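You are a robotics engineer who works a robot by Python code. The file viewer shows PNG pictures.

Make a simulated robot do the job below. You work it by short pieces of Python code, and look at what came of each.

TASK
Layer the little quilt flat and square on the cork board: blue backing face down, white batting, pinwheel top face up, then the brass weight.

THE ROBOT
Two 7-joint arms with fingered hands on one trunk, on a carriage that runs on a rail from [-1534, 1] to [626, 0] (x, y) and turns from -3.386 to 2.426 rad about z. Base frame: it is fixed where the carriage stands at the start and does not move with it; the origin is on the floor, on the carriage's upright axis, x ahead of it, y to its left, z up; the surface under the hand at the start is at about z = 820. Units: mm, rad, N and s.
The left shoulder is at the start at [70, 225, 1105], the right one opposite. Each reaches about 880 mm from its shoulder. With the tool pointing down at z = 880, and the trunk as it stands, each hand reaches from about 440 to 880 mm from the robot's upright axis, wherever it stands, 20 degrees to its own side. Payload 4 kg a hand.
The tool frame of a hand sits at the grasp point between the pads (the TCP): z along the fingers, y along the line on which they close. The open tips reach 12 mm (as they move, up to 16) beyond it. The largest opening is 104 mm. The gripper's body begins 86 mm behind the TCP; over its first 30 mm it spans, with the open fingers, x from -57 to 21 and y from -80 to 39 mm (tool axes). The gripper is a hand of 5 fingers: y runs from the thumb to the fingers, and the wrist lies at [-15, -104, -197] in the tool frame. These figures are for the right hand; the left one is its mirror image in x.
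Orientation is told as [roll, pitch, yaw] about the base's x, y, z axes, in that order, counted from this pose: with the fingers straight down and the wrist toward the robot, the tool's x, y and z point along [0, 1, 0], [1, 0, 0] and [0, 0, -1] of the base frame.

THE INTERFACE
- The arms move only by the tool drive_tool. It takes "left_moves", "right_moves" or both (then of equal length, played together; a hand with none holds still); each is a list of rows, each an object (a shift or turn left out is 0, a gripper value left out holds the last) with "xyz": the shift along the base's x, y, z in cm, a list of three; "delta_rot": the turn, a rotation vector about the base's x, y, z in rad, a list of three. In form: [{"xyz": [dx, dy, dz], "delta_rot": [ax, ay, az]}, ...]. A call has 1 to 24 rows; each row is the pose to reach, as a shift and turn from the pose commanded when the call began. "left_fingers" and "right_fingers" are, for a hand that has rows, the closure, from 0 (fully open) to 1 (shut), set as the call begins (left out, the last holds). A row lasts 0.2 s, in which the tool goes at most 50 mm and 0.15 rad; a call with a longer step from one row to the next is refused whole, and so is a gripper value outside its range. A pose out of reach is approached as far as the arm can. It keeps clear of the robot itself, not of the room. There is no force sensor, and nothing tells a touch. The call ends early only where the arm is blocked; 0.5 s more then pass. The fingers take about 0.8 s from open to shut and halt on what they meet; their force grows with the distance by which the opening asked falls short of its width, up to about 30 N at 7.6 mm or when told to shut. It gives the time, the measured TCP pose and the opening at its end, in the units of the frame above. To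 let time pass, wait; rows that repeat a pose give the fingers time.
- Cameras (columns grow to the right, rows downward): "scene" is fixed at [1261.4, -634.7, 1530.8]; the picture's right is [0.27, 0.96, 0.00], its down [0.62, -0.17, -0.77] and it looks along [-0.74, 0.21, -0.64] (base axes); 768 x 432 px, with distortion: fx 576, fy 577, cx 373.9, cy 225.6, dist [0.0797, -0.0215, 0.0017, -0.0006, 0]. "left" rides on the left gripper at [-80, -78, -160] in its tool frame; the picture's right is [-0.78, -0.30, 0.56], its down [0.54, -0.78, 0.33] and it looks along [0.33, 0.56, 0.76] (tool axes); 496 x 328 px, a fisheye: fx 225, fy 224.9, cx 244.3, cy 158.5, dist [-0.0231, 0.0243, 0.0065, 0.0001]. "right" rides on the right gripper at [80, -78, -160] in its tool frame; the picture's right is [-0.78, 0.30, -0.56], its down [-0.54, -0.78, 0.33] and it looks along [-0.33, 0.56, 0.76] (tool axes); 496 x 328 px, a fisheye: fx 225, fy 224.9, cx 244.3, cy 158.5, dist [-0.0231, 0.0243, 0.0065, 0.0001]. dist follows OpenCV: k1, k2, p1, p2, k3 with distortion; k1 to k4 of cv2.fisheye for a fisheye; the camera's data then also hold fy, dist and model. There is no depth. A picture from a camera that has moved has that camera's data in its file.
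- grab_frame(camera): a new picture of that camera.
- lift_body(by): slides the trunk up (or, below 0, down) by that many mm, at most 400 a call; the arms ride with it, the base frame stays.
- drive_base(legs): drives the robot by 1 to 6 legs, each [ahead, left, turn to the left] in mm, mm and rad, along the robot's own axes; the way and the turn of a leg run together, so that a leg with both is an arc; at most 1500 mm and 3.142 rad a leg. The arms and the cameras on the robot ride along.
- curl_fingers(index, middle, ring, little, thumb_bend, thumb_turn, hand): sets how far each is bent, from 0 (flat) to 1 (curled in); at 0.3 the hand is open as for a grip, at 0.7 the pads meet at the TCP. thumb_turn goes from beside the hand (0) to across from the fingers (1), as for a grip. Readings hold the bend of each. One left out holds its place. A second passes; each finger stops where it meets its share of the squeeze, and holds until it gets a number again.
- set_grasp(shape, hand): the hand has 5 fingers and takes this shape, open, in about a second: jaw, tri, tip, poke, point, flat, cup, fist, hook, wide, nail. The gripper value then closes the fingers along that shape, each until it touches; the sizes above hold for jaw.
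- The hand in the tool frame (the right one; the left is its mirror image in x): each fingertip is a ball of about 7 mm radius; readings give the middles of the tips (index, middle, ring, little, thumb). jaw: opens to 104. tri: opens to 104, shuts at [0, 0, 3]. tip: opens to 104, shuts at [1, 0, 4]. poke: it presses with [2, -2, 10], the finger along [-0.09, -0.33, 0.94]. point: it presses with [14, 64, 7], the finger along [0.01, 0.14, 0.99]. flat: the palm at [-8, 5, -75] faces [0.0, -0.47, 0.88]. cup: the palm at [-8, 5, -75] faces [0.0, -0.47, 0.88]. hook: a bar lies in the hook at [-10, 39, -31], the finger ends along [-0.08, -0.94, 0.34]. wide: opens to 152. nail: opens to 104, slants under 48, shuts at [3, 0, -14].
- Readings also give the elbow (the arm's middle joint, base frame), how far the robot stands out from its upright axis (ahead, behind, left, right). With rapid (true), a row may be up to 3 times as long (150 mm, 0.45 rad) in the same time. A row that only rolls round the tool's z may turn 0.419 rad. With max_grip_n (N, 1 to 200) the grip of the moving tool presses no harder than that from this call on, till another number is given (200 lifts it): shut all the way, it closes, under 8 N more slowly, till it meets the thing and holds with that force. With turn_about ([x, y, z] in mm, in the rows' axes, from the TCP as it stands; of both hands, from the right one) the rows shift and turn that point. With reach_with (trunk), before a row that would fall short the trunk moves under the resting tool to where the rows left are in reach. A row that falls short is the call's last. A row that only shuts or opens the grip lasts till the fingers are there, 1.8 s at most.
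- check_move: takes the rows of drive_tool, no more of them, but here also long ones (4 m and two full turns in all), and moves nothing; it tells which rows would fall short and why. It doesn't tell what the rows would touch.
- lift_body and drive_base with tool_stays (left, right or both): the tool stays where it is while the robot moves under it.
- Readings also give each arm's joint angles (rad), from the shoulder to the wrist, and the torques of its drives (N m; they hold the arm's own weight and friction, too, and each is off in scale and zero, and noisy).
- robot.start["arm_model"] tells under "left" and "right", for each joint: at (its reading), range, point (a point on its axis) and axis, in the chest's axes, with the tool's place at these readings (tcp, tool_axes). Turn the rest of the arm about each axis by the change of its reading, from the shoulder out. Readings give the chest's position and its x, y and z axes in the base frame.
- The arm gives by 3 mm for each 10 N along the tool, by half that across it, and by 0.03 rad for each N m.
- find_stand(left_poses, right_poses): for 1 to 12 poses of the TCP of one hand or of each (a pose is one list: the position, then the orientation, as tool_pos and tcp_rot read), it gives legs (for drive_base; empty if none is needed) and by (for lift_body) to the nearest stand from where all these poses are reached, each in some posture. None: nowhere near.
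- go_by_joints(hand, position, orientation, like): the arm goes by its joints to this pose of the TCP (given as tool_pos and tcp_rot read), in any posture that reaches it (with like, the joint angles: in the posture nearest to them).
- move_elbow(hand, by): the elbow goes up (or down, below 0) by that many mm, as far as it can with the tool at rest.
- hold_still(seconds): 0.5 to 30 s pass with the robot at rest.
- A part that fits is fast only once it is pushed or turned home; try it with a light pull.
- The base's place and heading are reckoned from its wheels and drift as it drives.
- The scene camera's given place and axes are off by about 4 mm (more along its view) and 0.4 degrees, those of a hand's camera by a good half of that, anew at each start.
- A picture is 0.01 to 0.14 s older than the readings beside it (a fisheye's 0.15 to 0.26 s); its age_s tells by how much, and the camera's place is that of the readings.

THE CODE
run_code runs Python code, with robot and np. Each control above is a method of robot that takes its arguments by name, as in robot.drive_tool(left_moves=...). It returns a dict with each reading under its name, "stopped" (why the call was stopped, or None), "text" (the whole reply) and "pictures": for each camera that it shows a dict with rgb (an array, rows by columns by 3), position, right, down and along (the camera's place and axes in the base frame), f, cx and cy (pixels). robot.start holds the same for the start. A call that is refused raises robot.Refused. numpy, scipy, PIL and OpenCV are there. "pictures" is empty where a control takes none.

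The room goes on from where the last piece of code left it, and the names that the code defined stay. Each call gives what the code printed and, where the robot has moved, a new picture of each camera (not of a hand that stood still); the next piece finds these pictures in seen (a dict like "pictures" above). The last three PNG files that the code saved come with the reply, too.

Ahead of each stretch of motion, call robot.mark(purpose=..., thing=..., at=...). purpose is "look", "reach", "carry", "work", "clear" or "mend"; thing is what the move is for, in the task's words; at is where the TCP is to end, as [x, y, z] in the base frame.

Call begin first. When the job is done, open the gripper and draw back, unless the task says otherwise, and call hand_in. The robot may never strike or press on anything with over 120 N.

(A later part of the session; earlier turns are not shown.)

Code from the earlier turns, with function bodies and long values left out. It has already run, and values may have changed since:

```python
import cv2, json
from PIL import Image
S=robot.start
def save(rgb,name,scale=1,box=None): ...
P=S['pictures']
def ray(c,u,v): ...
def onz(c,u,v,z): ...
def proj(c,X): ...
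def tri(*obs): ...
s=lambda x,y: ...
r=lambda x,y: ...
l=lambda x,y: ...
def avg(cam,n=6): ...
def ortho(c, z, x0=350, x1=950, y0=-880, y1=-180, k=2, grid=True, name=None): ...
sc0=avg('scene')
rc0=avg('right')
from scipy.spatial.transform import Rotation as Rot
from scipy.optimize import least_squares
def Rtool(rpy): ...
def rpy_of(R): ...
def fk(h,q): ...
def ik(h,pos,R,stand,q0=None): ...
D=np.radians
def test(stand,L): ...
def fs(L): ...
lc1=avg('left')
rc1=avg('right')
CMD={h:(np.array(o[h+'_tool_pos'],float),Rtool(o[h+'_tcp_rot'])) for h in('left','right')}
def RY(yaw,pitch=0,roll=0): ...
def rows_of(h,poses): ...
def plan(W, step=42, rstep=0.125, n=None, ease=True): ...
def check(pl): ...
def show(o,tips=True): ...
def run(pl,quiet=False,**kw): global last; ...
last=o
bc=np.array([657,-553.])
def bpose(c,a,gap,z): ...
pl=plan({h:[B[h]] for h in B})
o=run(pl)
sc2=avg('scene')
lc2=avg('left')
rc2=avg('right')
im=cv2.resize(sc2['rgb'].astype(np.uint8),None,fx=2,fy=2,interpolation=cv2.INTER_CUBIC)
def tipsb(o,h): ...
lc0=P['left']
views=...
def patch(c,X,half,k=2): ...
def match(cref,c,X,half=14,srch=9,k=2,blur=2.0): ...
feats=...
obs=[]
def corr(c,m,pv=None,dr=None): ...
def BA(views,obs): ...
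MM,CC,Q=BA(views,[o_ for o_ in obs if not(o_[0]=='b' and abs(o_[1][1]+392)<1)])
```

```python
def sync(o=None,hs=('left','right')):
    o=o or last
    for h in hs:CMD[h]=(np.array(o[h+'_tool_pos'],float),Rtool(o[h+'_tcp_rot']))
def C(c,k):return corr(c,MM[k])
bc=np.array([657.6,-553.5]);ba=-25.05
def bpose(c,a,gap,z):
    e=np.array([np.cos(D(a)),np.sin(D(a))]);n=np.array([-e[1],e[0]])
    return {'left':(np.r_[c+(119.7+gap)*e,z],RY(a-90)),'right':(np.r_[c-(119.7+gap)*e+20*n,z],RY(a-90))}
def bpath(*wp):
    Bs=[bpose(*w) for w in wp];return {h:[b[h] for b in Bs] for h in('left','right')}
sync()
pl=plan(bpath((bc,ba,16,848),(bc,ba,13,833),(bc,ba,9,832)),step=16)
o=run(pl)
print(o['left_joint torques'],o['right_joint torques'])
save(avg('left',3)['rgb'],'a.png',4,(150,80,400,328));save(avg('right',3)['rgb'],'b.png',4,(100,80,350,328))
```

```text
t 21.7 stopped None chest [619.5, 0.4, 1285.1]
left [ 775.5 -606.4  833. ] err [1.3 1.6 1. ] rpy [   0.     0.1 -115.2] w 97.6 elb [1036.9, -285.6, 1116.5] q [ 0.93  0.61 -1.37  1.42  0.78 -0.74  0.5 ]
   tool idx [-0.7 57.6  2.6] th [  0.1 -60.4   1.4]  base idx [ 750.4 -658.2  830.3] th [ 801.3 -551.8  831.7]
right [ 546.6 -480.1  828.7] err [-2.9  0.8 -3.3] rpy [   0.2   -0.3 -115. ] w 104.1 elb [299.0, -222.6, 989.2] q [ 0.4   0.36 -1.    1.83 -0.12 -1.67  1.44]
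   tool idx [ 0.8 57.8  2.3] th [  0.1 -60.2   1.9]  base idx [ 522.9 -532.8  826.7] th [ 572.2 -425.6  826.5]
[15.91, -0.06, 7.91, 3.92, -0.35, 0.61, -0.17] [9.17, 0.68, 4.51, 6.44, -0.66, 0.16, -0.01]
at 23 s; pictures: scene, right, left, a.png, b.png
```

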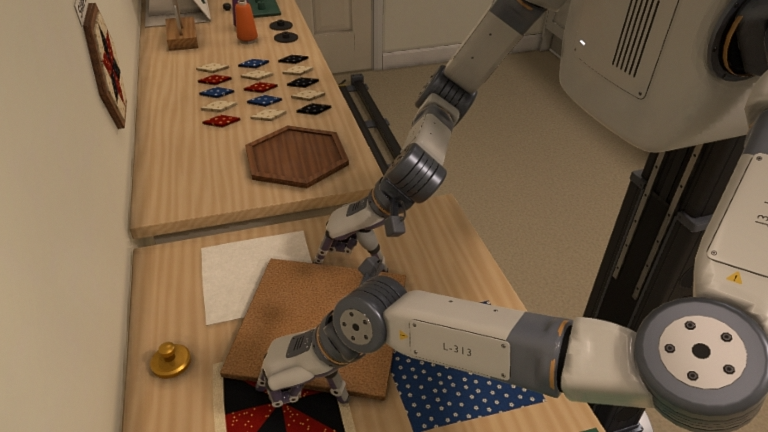

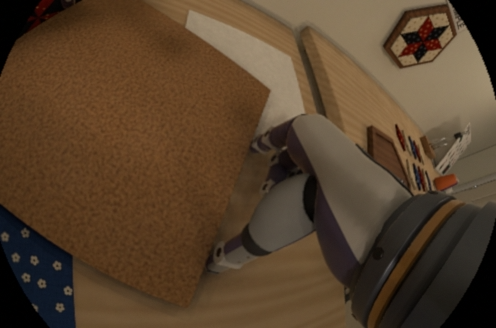

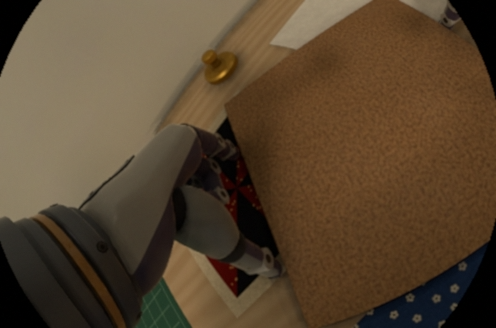

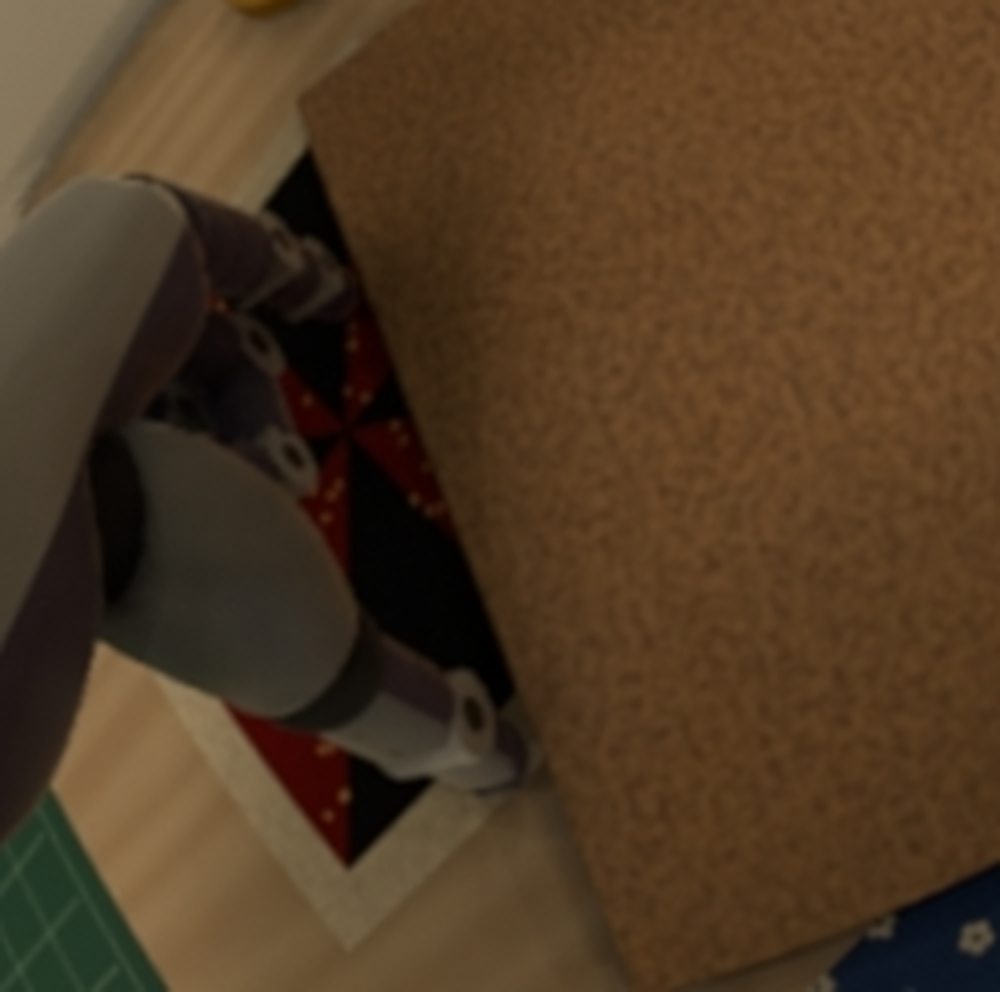

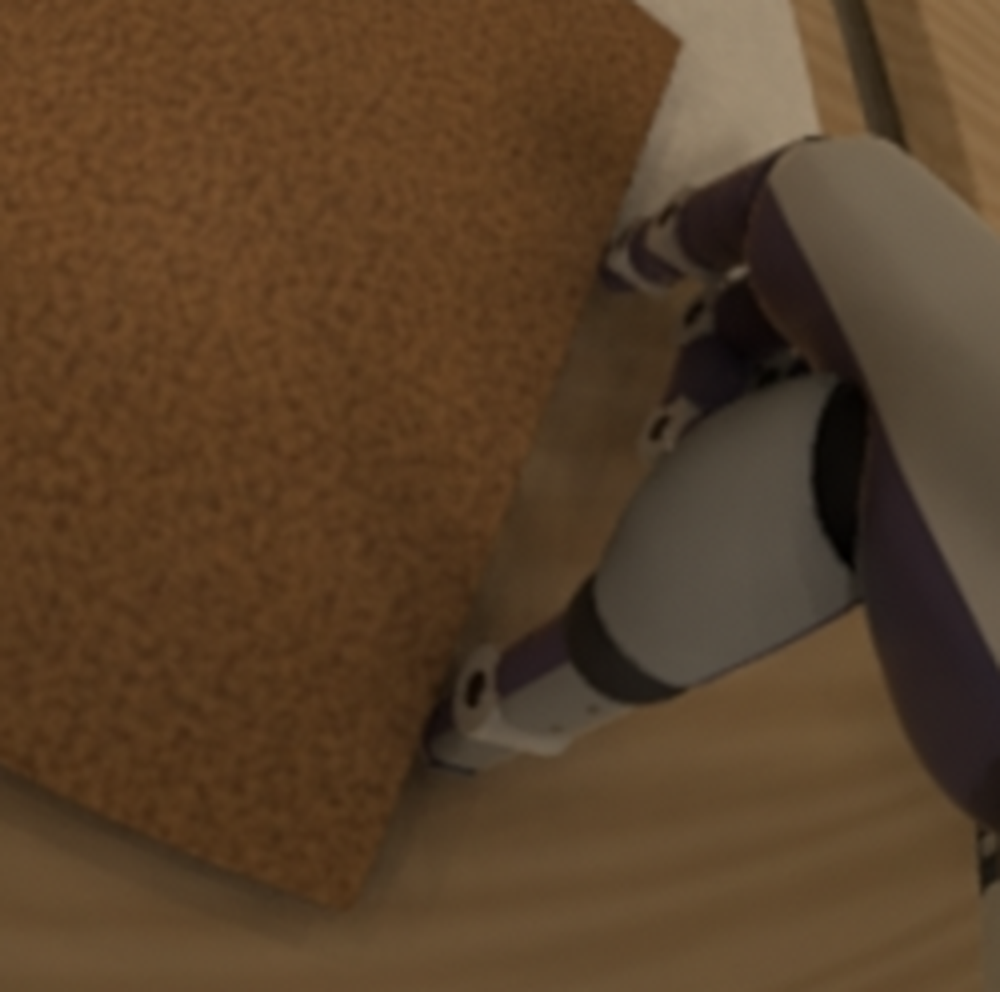

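```python
def now():
    global last
    o=robot.grab_frame(camera='left');return o
g=now();print(list(g.keys()))
if 'left_tool_pos' in g: show(g)
sync(g if 'left_tool_pos' in g else last)
W=bpath((bc,ba,7,830.5),(bc,ba,4.5,830.5))
o=run(plan(W,n=3))
print(o['left_joint torques'],o['right_joint torques'])
save(avg('left',3)['rgb'],'a.png',4,(150,80,400,328));save(avg('right',3)['rgb'],'b.png',4,(100,80,350,328))
```

```text
['stopped', 'text', 'taken', 'pictures']
t 25.9 stopped None chest [619.4, 0.3, 1285.1]
left [ 770.7 -607.8  830.4] err [ 0.6 -1.7 -0.1] rpy [   0.1    0.2 -114.6] w 92.2 elb [1035.2, -288.6, 1111.5] q [ 0.93  0.6  -1.36  1.42  0.76 -0.74  0.52]
   tool idx [-0.7 57.6  2.6] th [  2.1 -59.    0.4]  base idx [ 746.  -659.9  827.6] th [ 797.2 -555.1  830.2]
right [ 551.4 -483.8  831.3] err [-2.2 -1.   0.8] rpy [   0.1    0.3 -115.1] w 103.7 elb [306.5, -227.3, 990.5] q [ 0.41  0.34 -0.99  1.82 -0.11 -1.68  1.43]
   tool idx [-1.2 59.   2. ] th [ -0.8 -59.7   2.1]  base idx [ 525.3 -536.7  829. ] th [ 576.  -429.4  829.5]
[15.35, -1.45, 7.61, 5.73, 0.1, 1.03, -0.05] [10.81, -2.23, 4.48, 7.55, -0.75, 0.71, 0.03]
at 27 s; pictures: scene, right, left, a.png, b.png
```

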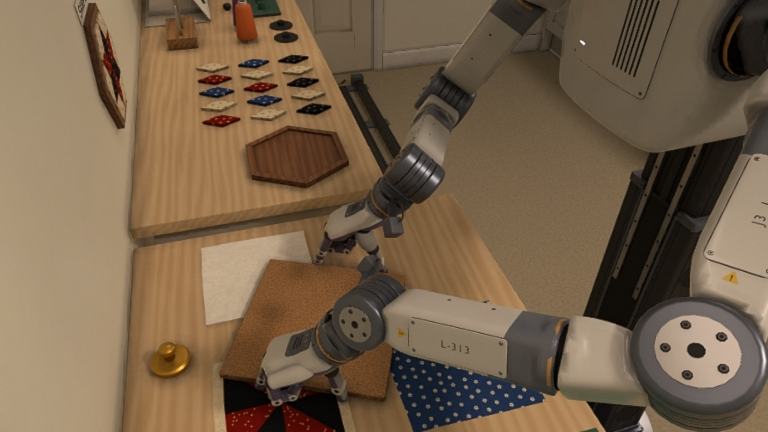

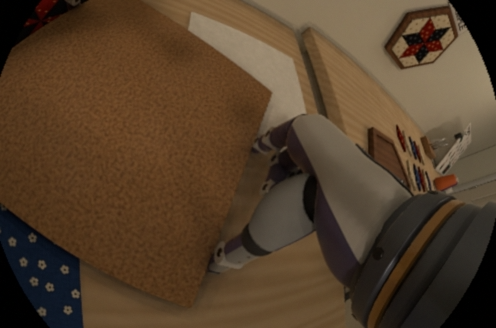

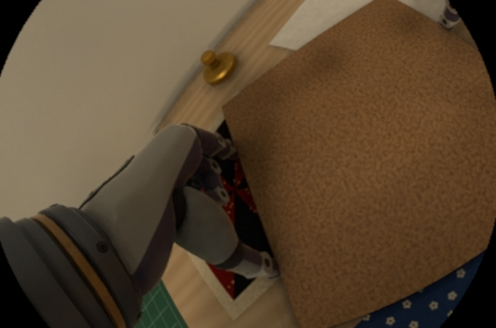

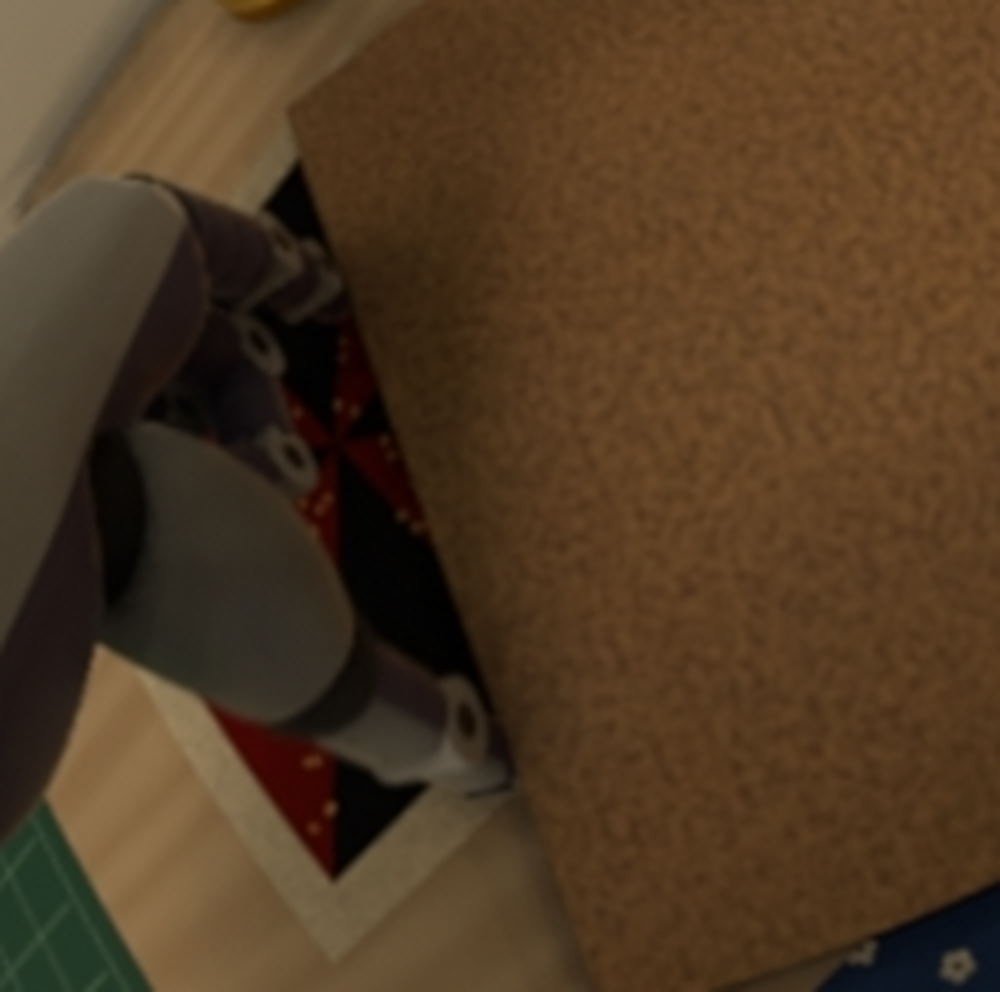

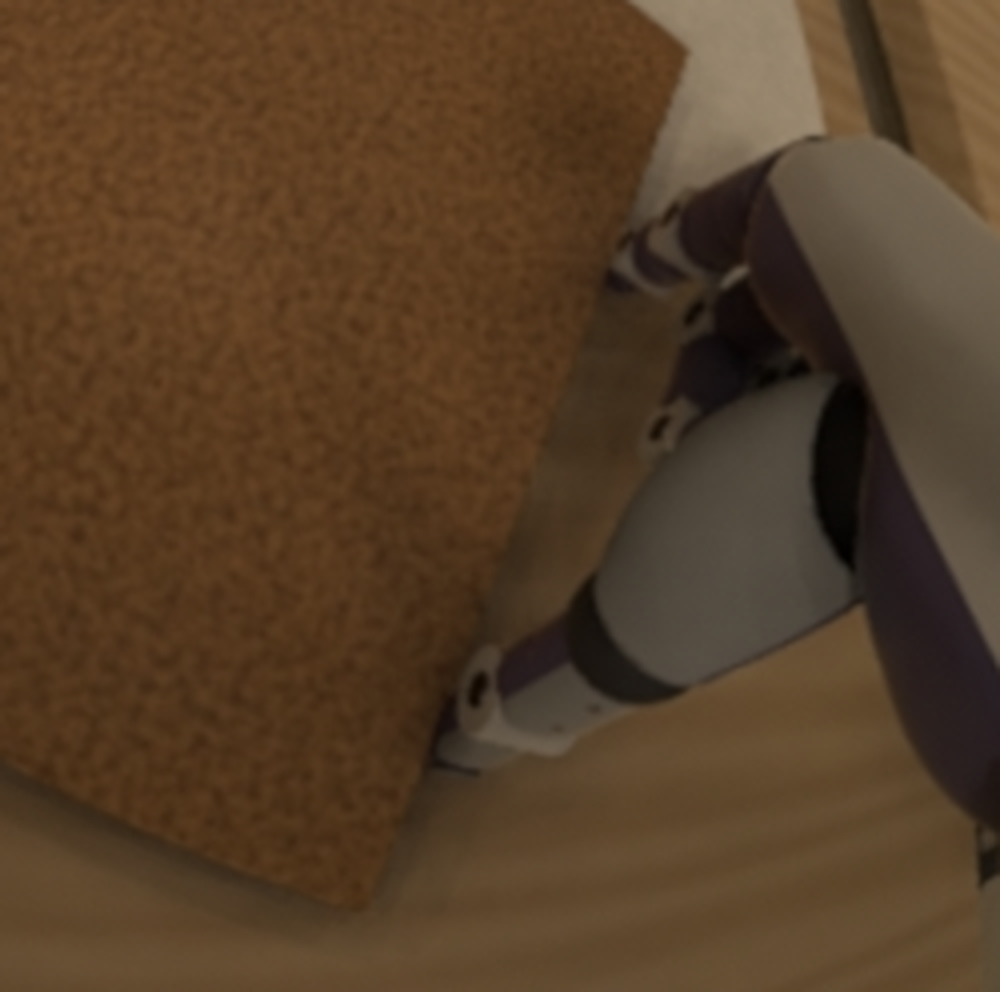

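```python
robot.mark(purpose='carry',thing='cork board',at=[668,-400,829])
W=bpath((bc,ba,3.2,830.5),(bc,ba,3.2,834),(bc,ba,3.2,858))
pl={h:[W[h][0],W[h][0],W[h][1],((W[h][1][0]+W[h][2][0])/2-[0,0,2],W[h][1][1]),W[h][2]] for h in W}
o=run(pl)
print(o['left_joint torques'],o['right_joint torques'])
save(avg('scene',3)['rgb'],'a.png',3,(130,200,600,432))
```

```text
t 28.6 stopped None chest [619.5, 0.2, 1284.7]
left [ 768.2 -605.   857. ] err [-0.7  0.5 -1. ] rpy [  -0.1    0.2 -114.6] w 99.1 elb [1040.0, -291.0, 1125.1] q [ 0.97  0.62 -1.37  1.49  0.78 -0.79  0.54]
   tool idx [-1.4 55.6  4.1] th [ -0.5 -58.6   2.3]  base idx [ 743.7 -654.9  852.7] th [ 792.2 -551.5  854.9]
right [ 555.6 -485.3  860.7] err [ 0.9 -2.   2.7] rpy [   0.3    0.2 -115. ] w 98.7 elb [309.3, -235.3, 994.6] q [ 0.45  0.34 -0.99  1.87 -0.08 -1.75  1.41]
   tool idx [ 0.  58.5  1.7] th [  1.1 -58.9   2.3]  base idx [ 530.9 -538.3  858.8] th [ 581.5 -432.4  858.6]
[16.66, 0.84, 8.24, 4.56, -0.44, 0.52, -0.15] [9.85, 0.15, 4.68, 5.66, -0.73, 0.02, 0.0]
at 29 s; pictures: scene, right, left, a.png
```

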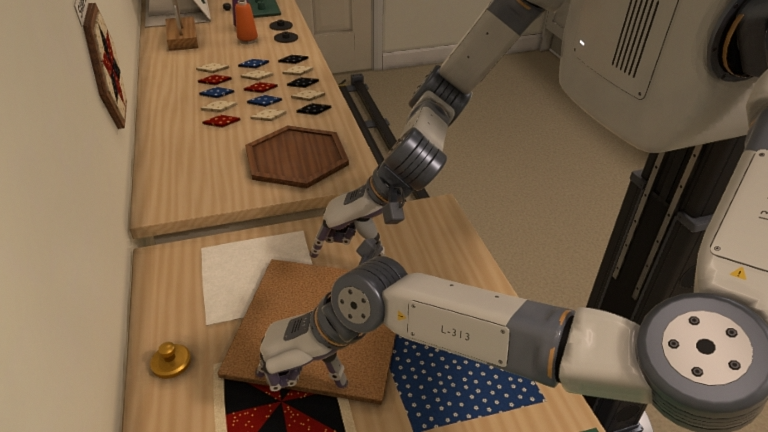

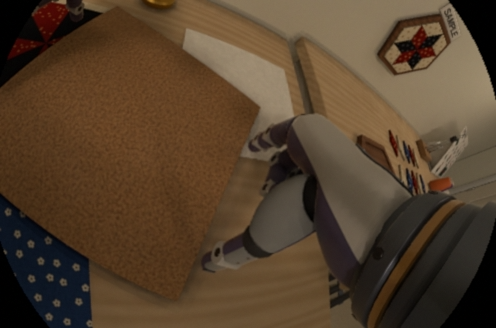

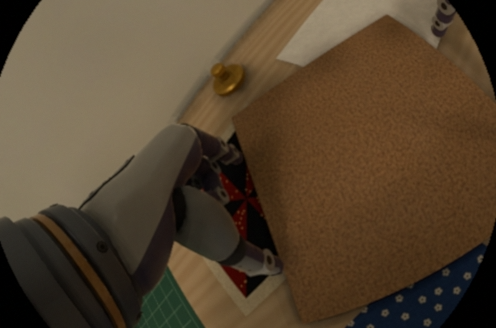

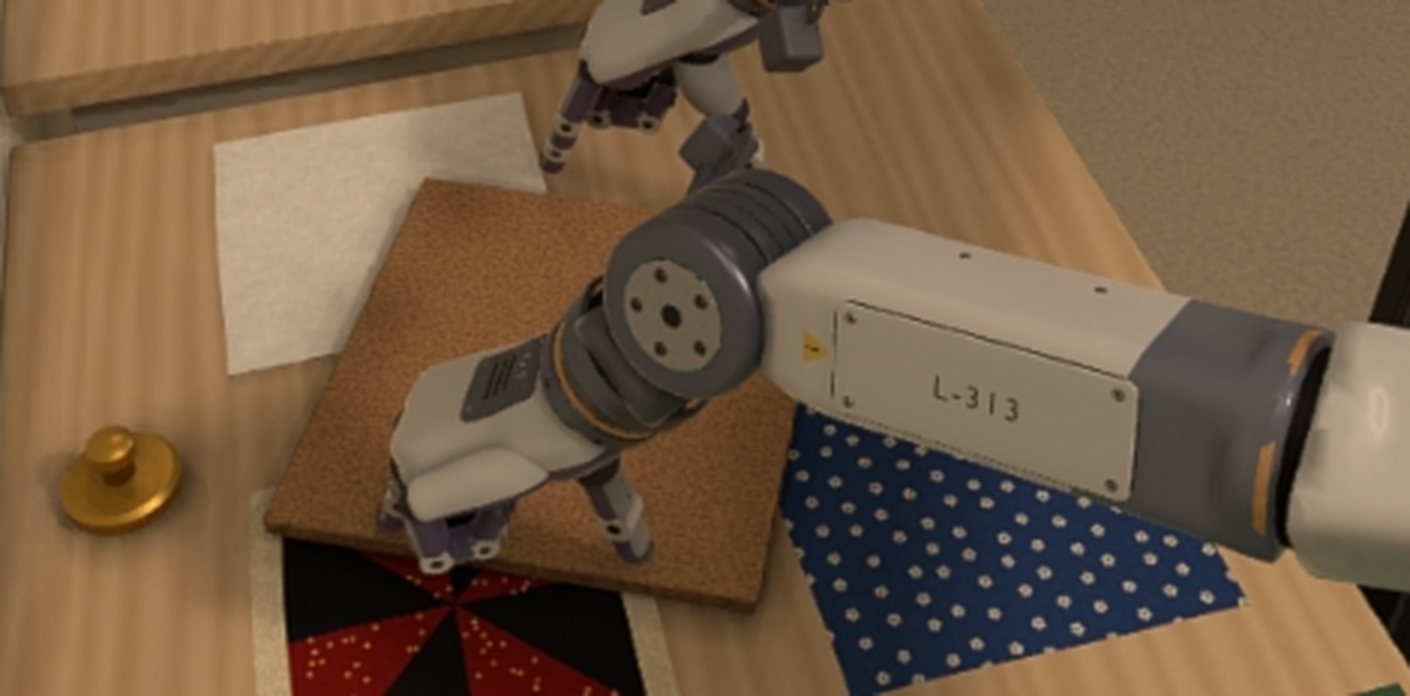

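```python
sc3=avg('scene');lc3=avg('left');rc3=avg('right')
ortho(C(lc3,'left'),832,450,900,-780,-330,2.5,name='a.png');ortho(C(rc3,'right'),832,450,900,-780,-330,2.5,name='b.png')
for g,X in feats:
    X=np.array(X,float);out=''
    for nm,a,b in(('L',CC['lc2'],C(lc3,'left')),('R',CC['rc2'],C(rc3,'right')),('S',CC['sc0'],C(sc3,'scene'))):
        m=match(a,b,X,half=14,srch=12,blur=1.5)
        if m and m[1]>.75:out+=' %s(%.1f,%.1f|%.2f)'%(nm,*(m[0]-X)[:2],m[1])
    if out:print(g,X.round(),out)
A=np.concatenate([sc0['rgb'][350:420,200:420],sc3['rgb'][350:420,200:420]],0);save(A,'c.png',7)
```

```text
w [ 421. -725.  823.]  R(-0.6,-0.2|1.00) S(0.0,0.1|1.00)
w [ 422. -538.  823.]  S(-0.0,-0.1|0.98)
w [ 608. -726.  823.]  L(-0.8,0.7|0.99) R(0.1,0.2|0.99) S(-0.1,-0.1|0.99)
c [ 875. -277.  822.]  S(0.0,-0.0|1.00)
c [ 780. -633.  822.]  L(-0.1,0.8|0.92) R(1.6,0.0|0.86) S(0.7,0.8|0.98)
c [ 776. -708.  822.]  S(0.5,0.8|1.00)
c [ 850. -558.  822.]  L(-0.9,-0.0|0.94)
c [ 700. -400.  822.]  R(-0.1,0.6|0.99)
c [ 712. -418.  822.]  R(-0.2,0.4|0.97)
c [ 745. -432.  822.]  S(0.4,-0.3|0.83)
c [ 775. -445.  822.]  S(0.0,-0.0|1.00)
c [ 800. -455.  822.]  S(-0.0,-0.0|1.00)
c [ 800. -380.  822.]  S(-0.0,-0.0|0.98)
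c [ 850. -440.  822.]  S(0.0,-0.1|0.99)
c [ 850. -320.  822.]  S(0.0,0.0|1.00)
b [ 497. -610.  832.]  L(1.8,1.2|0.95) R(1.1,0.5|0.98) S(2.8,1.7|0.95)
b [ 597. -392.  832.]  R(6.0,-0.9|0.99)
b [ 567. -545.  832.]  L(3.1,-0.1|0.83) R(2.6,-0.8|0.83) S(4.0,-0.4|0.78)
b [ 615. -440.  832.]  R(5.2,-1.2|0.93)
b [ 617. -568.  832.]  L(2.8,-1.4|0.92) R(2.5,-2.0|0.92)
b [ 642. -513.  832.]  L(4.1,-1.8|0.95) R(3.8,-2.2|0.95)
b [ 665. -463.  832.]  L(5.4,-2.4|0.94) R(5.1,-2.5|0.96)
b [ 672. -593.  832.]  L(2.3,-2.6|0.93) R(2.2,-3.3|0.91)
b [ 697. -538.  832.]  L(3.7,-3.1|0.94) R(3.6,-3.5|0.94)
b [ 720. -488.  832.]  L(4.8,-3.7|0.96) R(4.9,-3.8|0.97)
b [ 722. -616.  832.]  L(1.7,-3.7|0.86) R(2.0,-4.3|0.85)
b [ 747. -561.  832.]  L(3.0,-4.2|0.83) R(3.3,-4.7|0.83)
b [ 770. -511.  832.]  L(4.2,-4.9|0.93)
at 29 s; pictures: a.png, b.png, c.png
```

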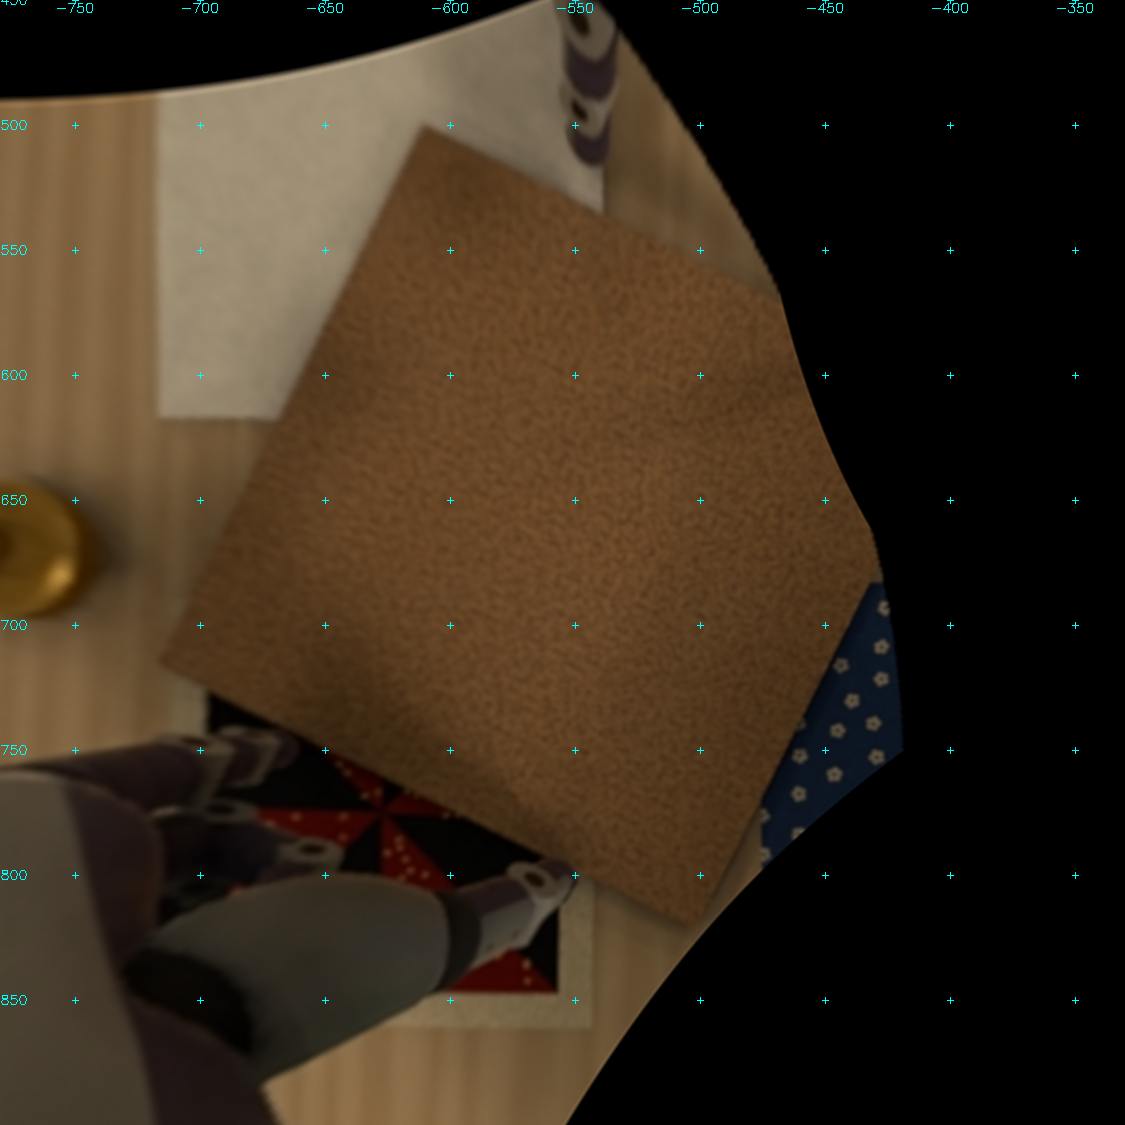

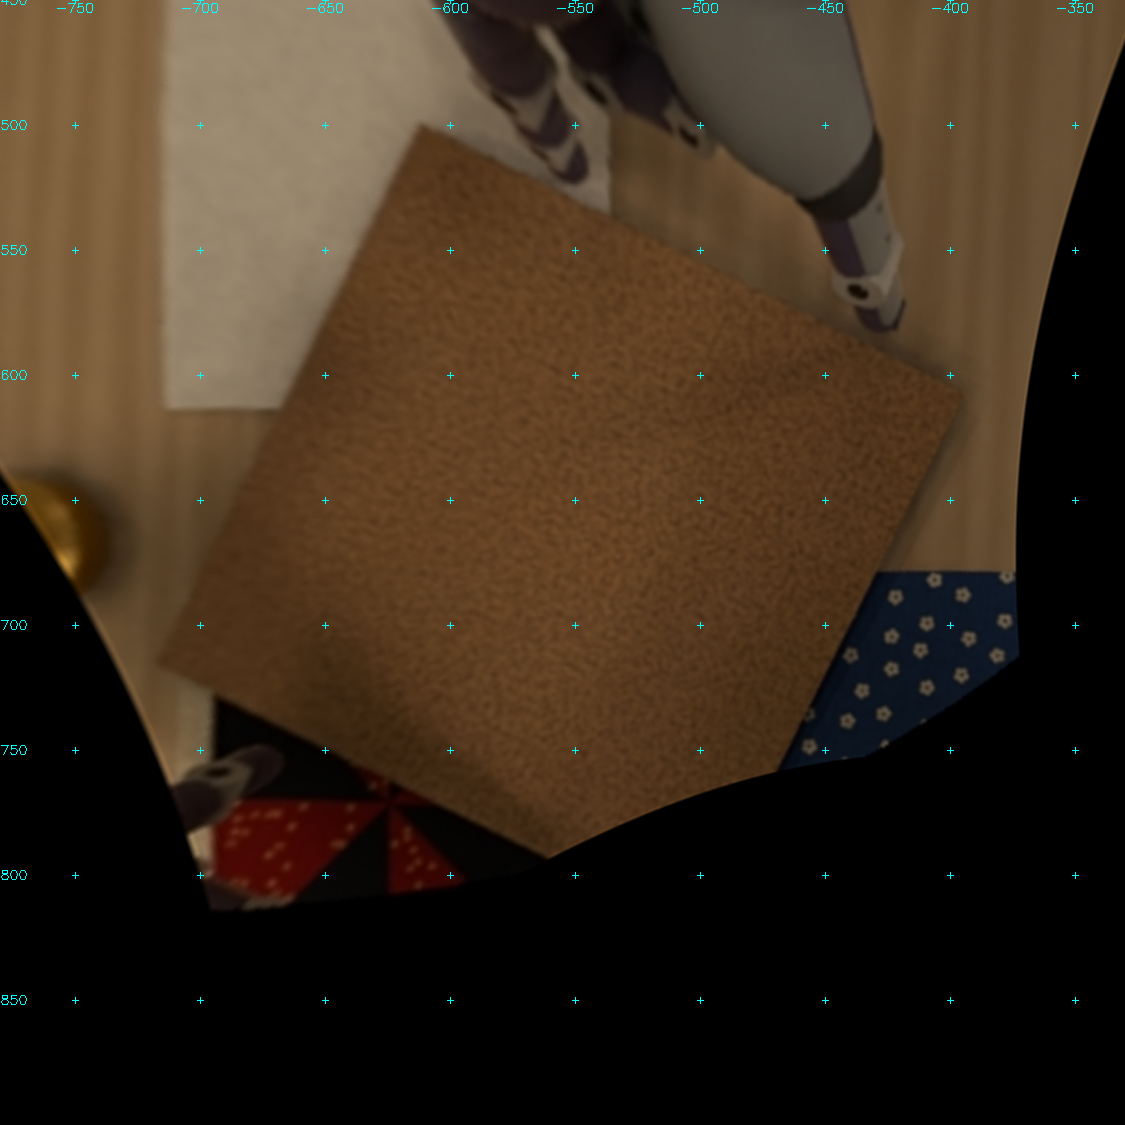

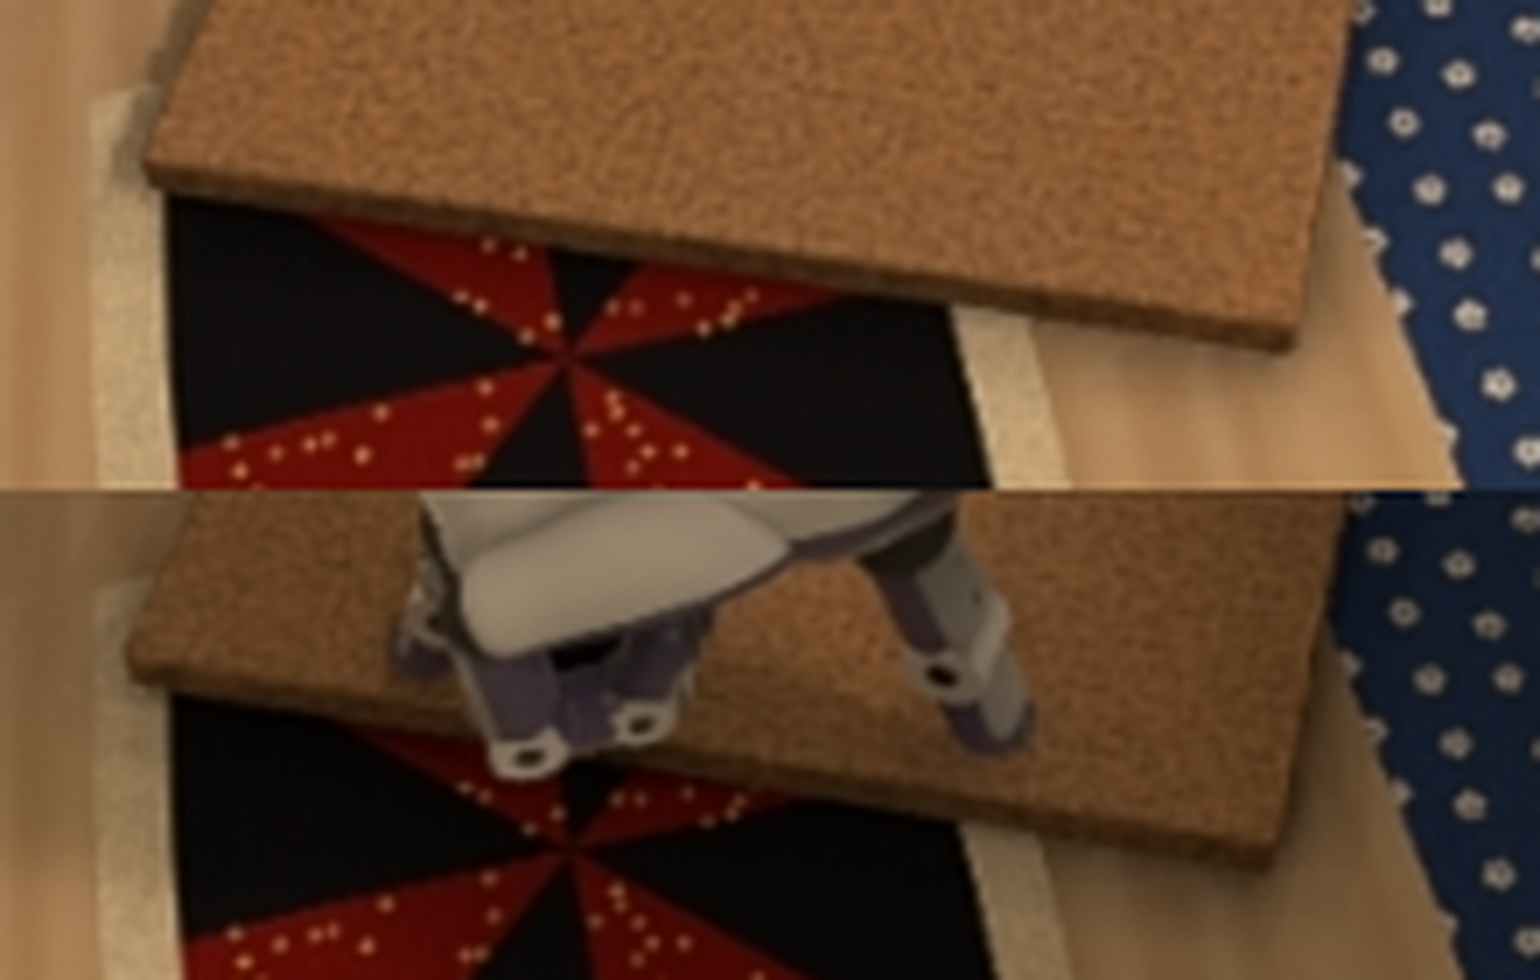

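```python
MT={}
for h,sx in(('left',-1),('right',1)):
    c=S['pictures'][h];R=Rtool(S[h+'_tcp_rot']);A=np.array([c['right'],c['down'],c['along']]).T
    print(h,R.T@(c['position']-np.array(S[h+'_tool_pos'])),(R.T@A).T.ravel())
    al=np.array([-sx*.3335,.5555,.7617]);al/=np.linalg.norm(al);MT[h]=(np.array([sx*80,-78,-160.]),R.T@A)
def settled(h,c=None):
    c=c or robot.grab_frame(camera=h)['pictures'][h]
    R=np.array([c['right'],c['down'],c['along']]).T@MT[h][1].T
    U,_,Vt=np.linalg.svd(R);R=U@Vt
    return np.array(c['position'])-R@MT[h][0],R
def st(hs=('left','right')):
    for h in hs:
        p,R=settled(h);print(h,'settled',p.round(1),'err',(p-CMD[h][0]).round(1),np.degrees(rpy_of(R)).round(1))
st()
print([settled(h,c)[0].round(1) for h,c in(('left',lc2),('right',rc2))])
print(robot.grab_frame(camera='left')['text'])
```

```text
left [ -80.545  -76.38  -160.639] [-0.775 -0.296  0.558  0.535 -0.777  0.331  0.335  0.555  0.761]
right [  79.583  -78.379 -160.92 ] [-0.775  0.298 -0.557 -0.536 -0.776  0.332 -0.333  0.556  0.761]
left settled [ 767.7 -606.3  857.4] err [-1.2 -0.8 -0.6] [  -0.1    0.1 -114.8]
right settled [ 556.7 -484.1  860.3] err [ 1.9 -0.7  2.3] [   0.3    0.3 -115.1]
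[array([ 786.6, -612.1,  886.2]), array([ 529.5, -490.6,  888.9])]
taken
at 29 s; pictures: none, as the robot has not moved
```

```python
robot.mark(purpose='mend',thing='cork board',at=[767,-608,829])
bc=np.array([660.7,-555.6]);ba=-26.2
CMD['right']=(CMD['right'][0]+[0.8,-0.5,1.2],CMD['right'][1])
W=bpath((bc,ba,13,848),(bc,ba,13,835),(bc,ba,12,829),(bc,ba,7,828.7),(bc,ba,2.5,828.7),(bc,ba,-1.5,828.7))
o=run(W);print(o['left_joint torques'],o['right_joint torques']);st()
```

```text
t 30.4 stopped None chest [619.5, 0.9, 1284.7]
left [ 771.7 -609.3  829.1] err [ 4.9 -1.5  0.4] rpy [   0.4    0.2 -115.5] w 96.3 elb [1031.4, -291.4, 1115.0] q [ 0.94  0.59 -1.38  1.4   0.78 -0.73  0.49]
   tool idx [ 3.  56.3  2.1] th [  4.  -57.9   0.6]  base idx [ 750.2 -661.4  826.9] th [ 800.2 -558.8  828.7]
right [ 559.7 -484.   828.9] err [-3.8  1.5  0.2] rpy [  -0.2    0.1 -116.6] w 91.3 elb [313.9, -227.8, 988.2] q [ 0.42  0.31 -1.    1.78 -0.13 -1.7   1.44]
   tool idx [-2.8 57.9  1.6] th [ -4.2 -59.    0.9]  base idx [ 531.3 -534.5  827.2] th [ 582.4 -429.4  828.1]
[13.59, -6.01, 6.11, 8.62, 1.32, 1.55, 0.1] [10.92, -5.54, 3.68, 7.99, -0.49, 2.1, 0.25]
left settled [ 771.7 -609.7  829.1] err [ 5.  -2.   0.4] [   0.4    0.1 -115.7]
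right settled [ 560.  -485.7  827.4] err [-3.5 -0.3 -1.3] [  -0.2    0.  -116.7]
at 31 s; pictures: scene, right, left
```

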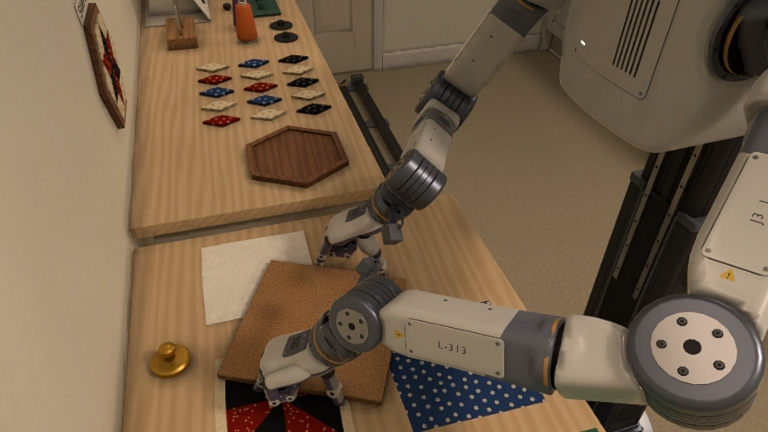

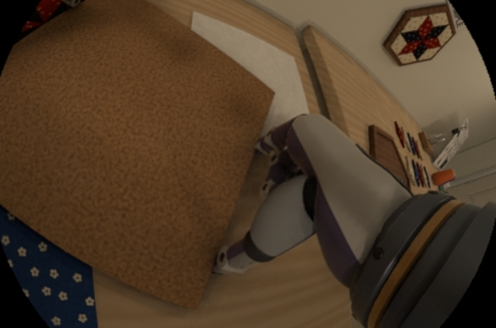

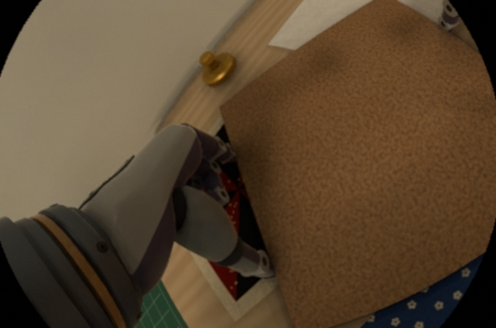

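```python
robot.mark(purpose='carry',thing='cork board',at=[665,-405,829])
lc4=avg('left',3);rc4=avg('right',3)
o=run(bpath((bc,ba,-1.5,831),(bc,ba,-1.5,835),(bc,ba,-1.5,841)));print(o['left_joint torques'],o['right_joint torques']);st()
lc5=avg('left',3);rc5=avg('right',3)
save(np.concatenate([np.concatenate([lc4['rgb'],rc4['rgb']],1),np.concatenate([lc5['rgb'],rc5['rgb']],1)],0),'a.png',1.6)
```

```text
t 32.0 stopped None chest [619.5, -0.1, 1284.6]
left [ 773.6 -612.5  840.8] err [ 6.8 -4.7 -0.2] rpy [   0.6    0.3 -115.6] w 100.0 elb [1034.7, -290.2, 1121.3] q [ 0.96  0.61 -1.37  1.43  0.79 -0.75  0.48]
   tool idx [ 0.1 59.7  2.3] th [  1.9 -59.7   1.4]  base idx [ 748.  -666.4  838.1] th [ 801.1 -559.5  839.8]
right [ 558.1 -483.4  838.3] err [-5.4  2.1 -2.7] rpy [  -0.5    0.4 -116.8] w 97.7 elb [317.2, -232.4, 988.6] q [ 0.42  0.31 -0.99  1.81 -0.12 -1.73  1.43]
   tool idx [ 0.6 57.8  1.9] th [ -0.1 -59.4   1. ]  base idx [ 532.6 -535.3  836. ] th [ 584.8 -430.3  837.7]
[13.85, -8.63, 6.89, 11.07, 1.81, 2.01, 0.35] [13.1, -8.07, 4.09, 9.41, -0.62, 2.92, 0.34]
left settled [ 774.5 -611.8  839.8] err [ 7.7 -4.  -1.2] [   0.6    0.2 -115.6]
right settled [ 560.5 -484.9  836.5] err [-3.   0.5 -4.5] [  -0.4    0.3 -116.8]
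at 32 s; pictures: scene, right, left, a.png
```

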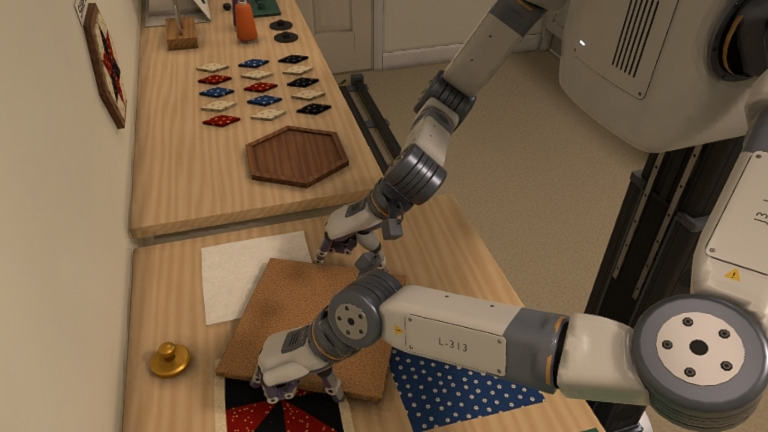

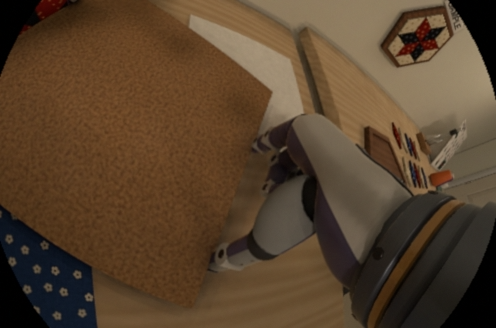

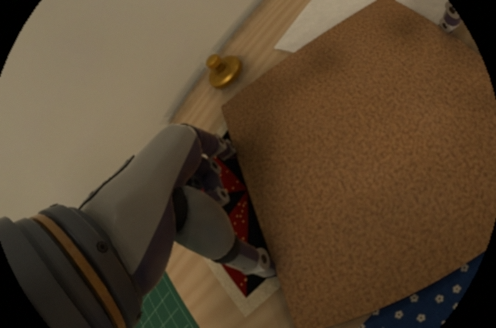

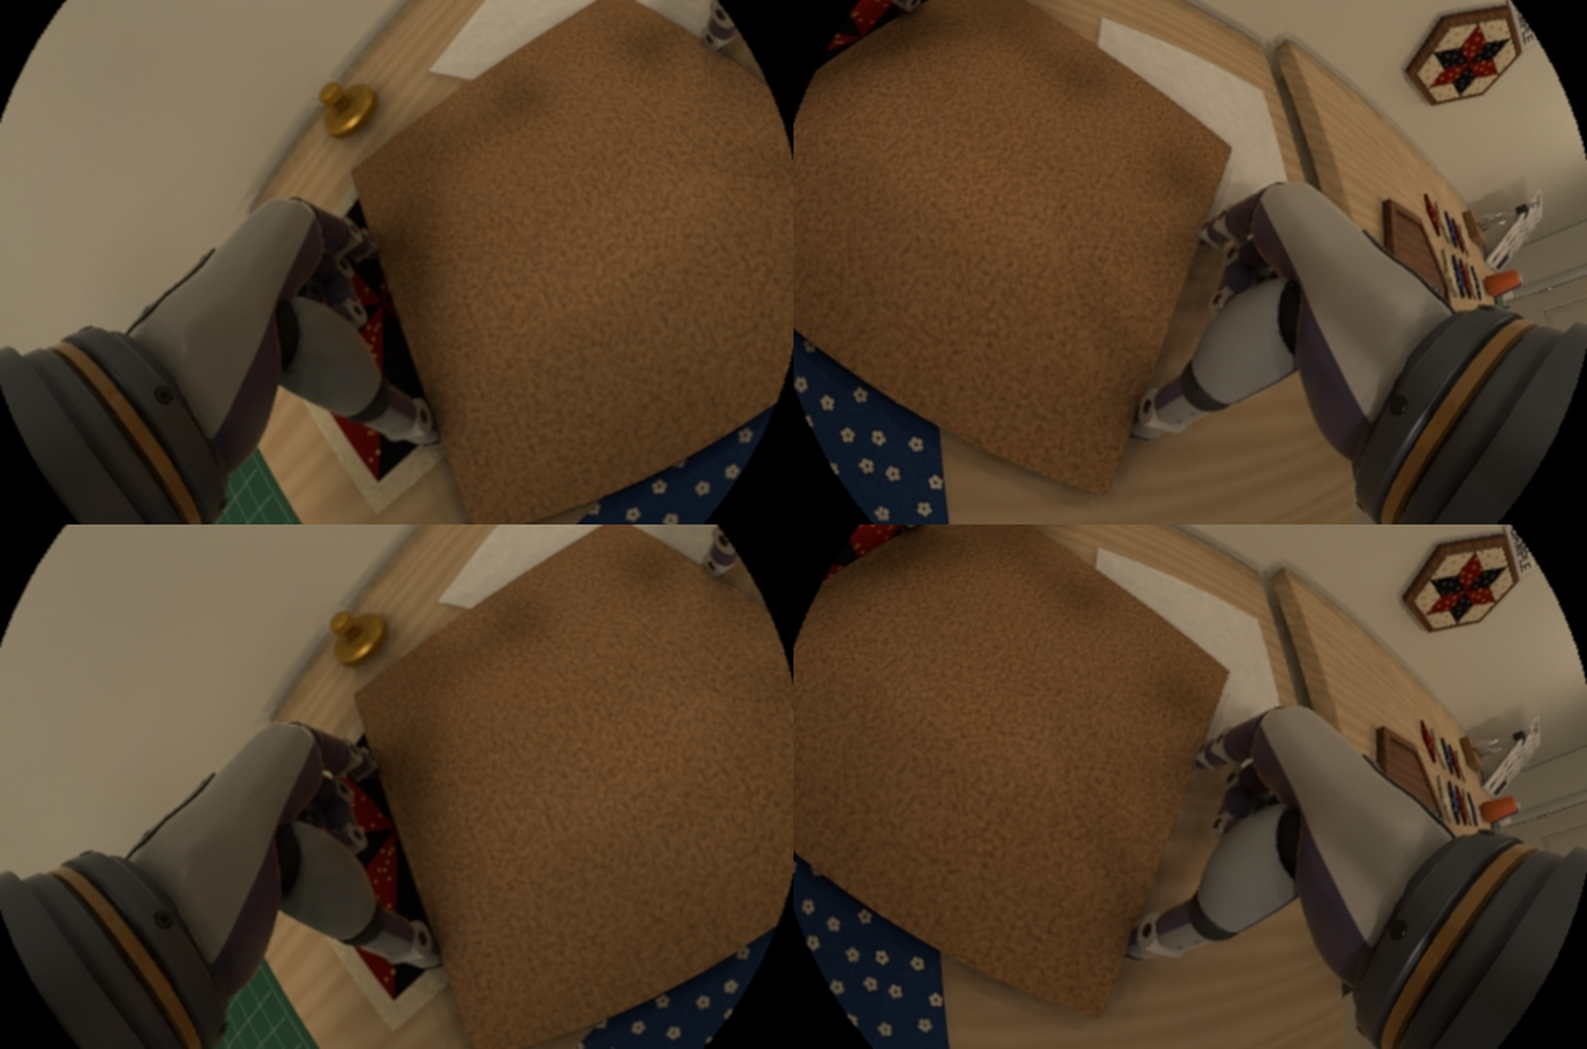

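```python
def stereo_z(ca,cb,X,half=18,zs=None):
    X=np.array(X,float);zs=np.arange(X[2]-15,X[2]+15,.5) if zs is None else zs;best=[]
    m=match(ca,cb,X,half=half,srch=12,blur=1.2)
    if not m or m[1]<.6:return None
    ua=proj(ca,X)[0];ub=proj(cb,m[0])[0]
    return tri((ca,*ua),(cb,*ub))
for nm,a,b,z in(('before',lc4,rc4,832),('now',lc5,rc5,840)):
    print(nm,[ (lambda t:None if t is None else t[0][2])(stereo_z(C(a,'left'),C(b,'right'),[x,y,z])) for x,y in((620,-570),(660,-600),(690,-560),(660,-520),(640,-620))])
dest=np.array([542,-404.]);da=0
pl=plan(bpath((bc+[-3,6],ba+.5,-1.5,850),((bc+dest)/2,ba/2,-1.5,851),(dest+[0,-3],da,-1.5,846),(dest,da,-1.5,834)),step=22,rstep=.05);print(len(pl['left']),check(pl))
```

```text
before [np.float64(833.5), np.float64(833.4), np.float64(833.0), np.float64(832.7), np.float64(833.7)]
now [np.float64(844.4), np.float64(844.8), np.float64(845.2), np.float64(844.6), np.float64(844.5)]
14 every row is in reach
left fingertips at the last pose, as now bent (base frame): [[660.0, -465.0, 832.0], [669.0, -401.0, 881.0], [685.0, -398.0, 889.0], [697.0, -397.0, 896.0], [663.0, -346.0, 833.0]]
right fingertips at the last pose, as now bent (base frame): [[425.0, -443.0, 832.0], [415.0, -381.0, 881.0], [399.0, -378.0, 889.0], [388.0, -377.0, 895.0], [424.0, -326.0, 833.0]]
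at 32 s; pictures: scene
```

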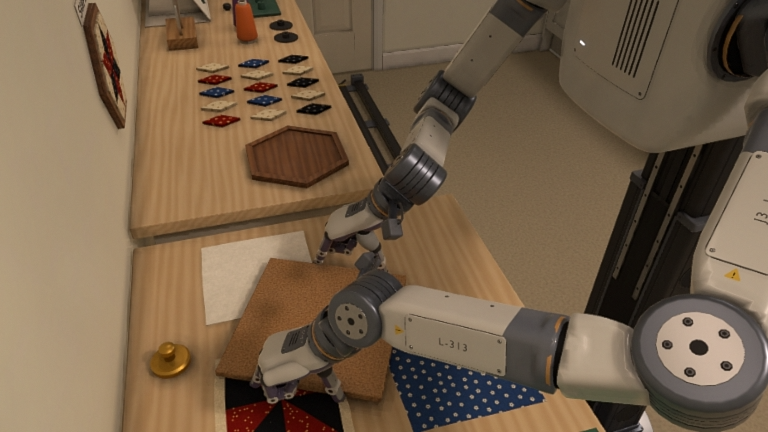

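```python
for y in(-322,-305):
  for yaw in(22,):
    t={'left':[(np.array([640,-500,1030.]),RY(-90-yaw)),(np.array([622,-450,960.]),RY(-90-yaw)),(np.array([622,y,840.]),RY(-90-yaw))],
       'right':[(np.array([480,-500,1030.]),RY(-90+yaw)),(np.array([462,-450,960.]),RY(-90+yaw)),(np.array([462,y,840.]),RY(-90+yaw))]}
    print(y,yaw,check(t).split('\n')[:3])
```

```text
-322 22 ['every row is in reach', 'left fingertips at the last pose, as now bent (base frame): [[599.0, -379.0, 838.0], [631.0, -323.0, 887.0], [647.0, -326.0, 895.0], [659.0, -330.0, 902.0], [646.0, -269.0, 839.0]]', 'right fingertips at the last pose, as now bent (base frame): [[484.0, -376.0, 838.0], [452.0, -322.0, 887.0], [436.0, -325.0, 895.0], [425.0, -329.0, 901.0], [440.0, -268.0, 839.0]]']
-305 22 ['every row is in reach', 'left fingertips at the last pose, as now bent (base frame): [[599.0, -362.0, 838.0], [631.0, -306.0, 887.0], [647.0, -309.0, 895.0], [659.0, -313.0, 902.0], [646.0, -252.0, 839.0]]', 'right fingertips at the last pose, as now bent (base frame): [[484.0, -359.0, 838.0], [452.0, -305.0, 887.0], [436.0, -308.0, 895.0], [425.0, -312.0, 901.0], [440.0, -251.0, 839.0]]']
at 32 s; pictures: scene
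```

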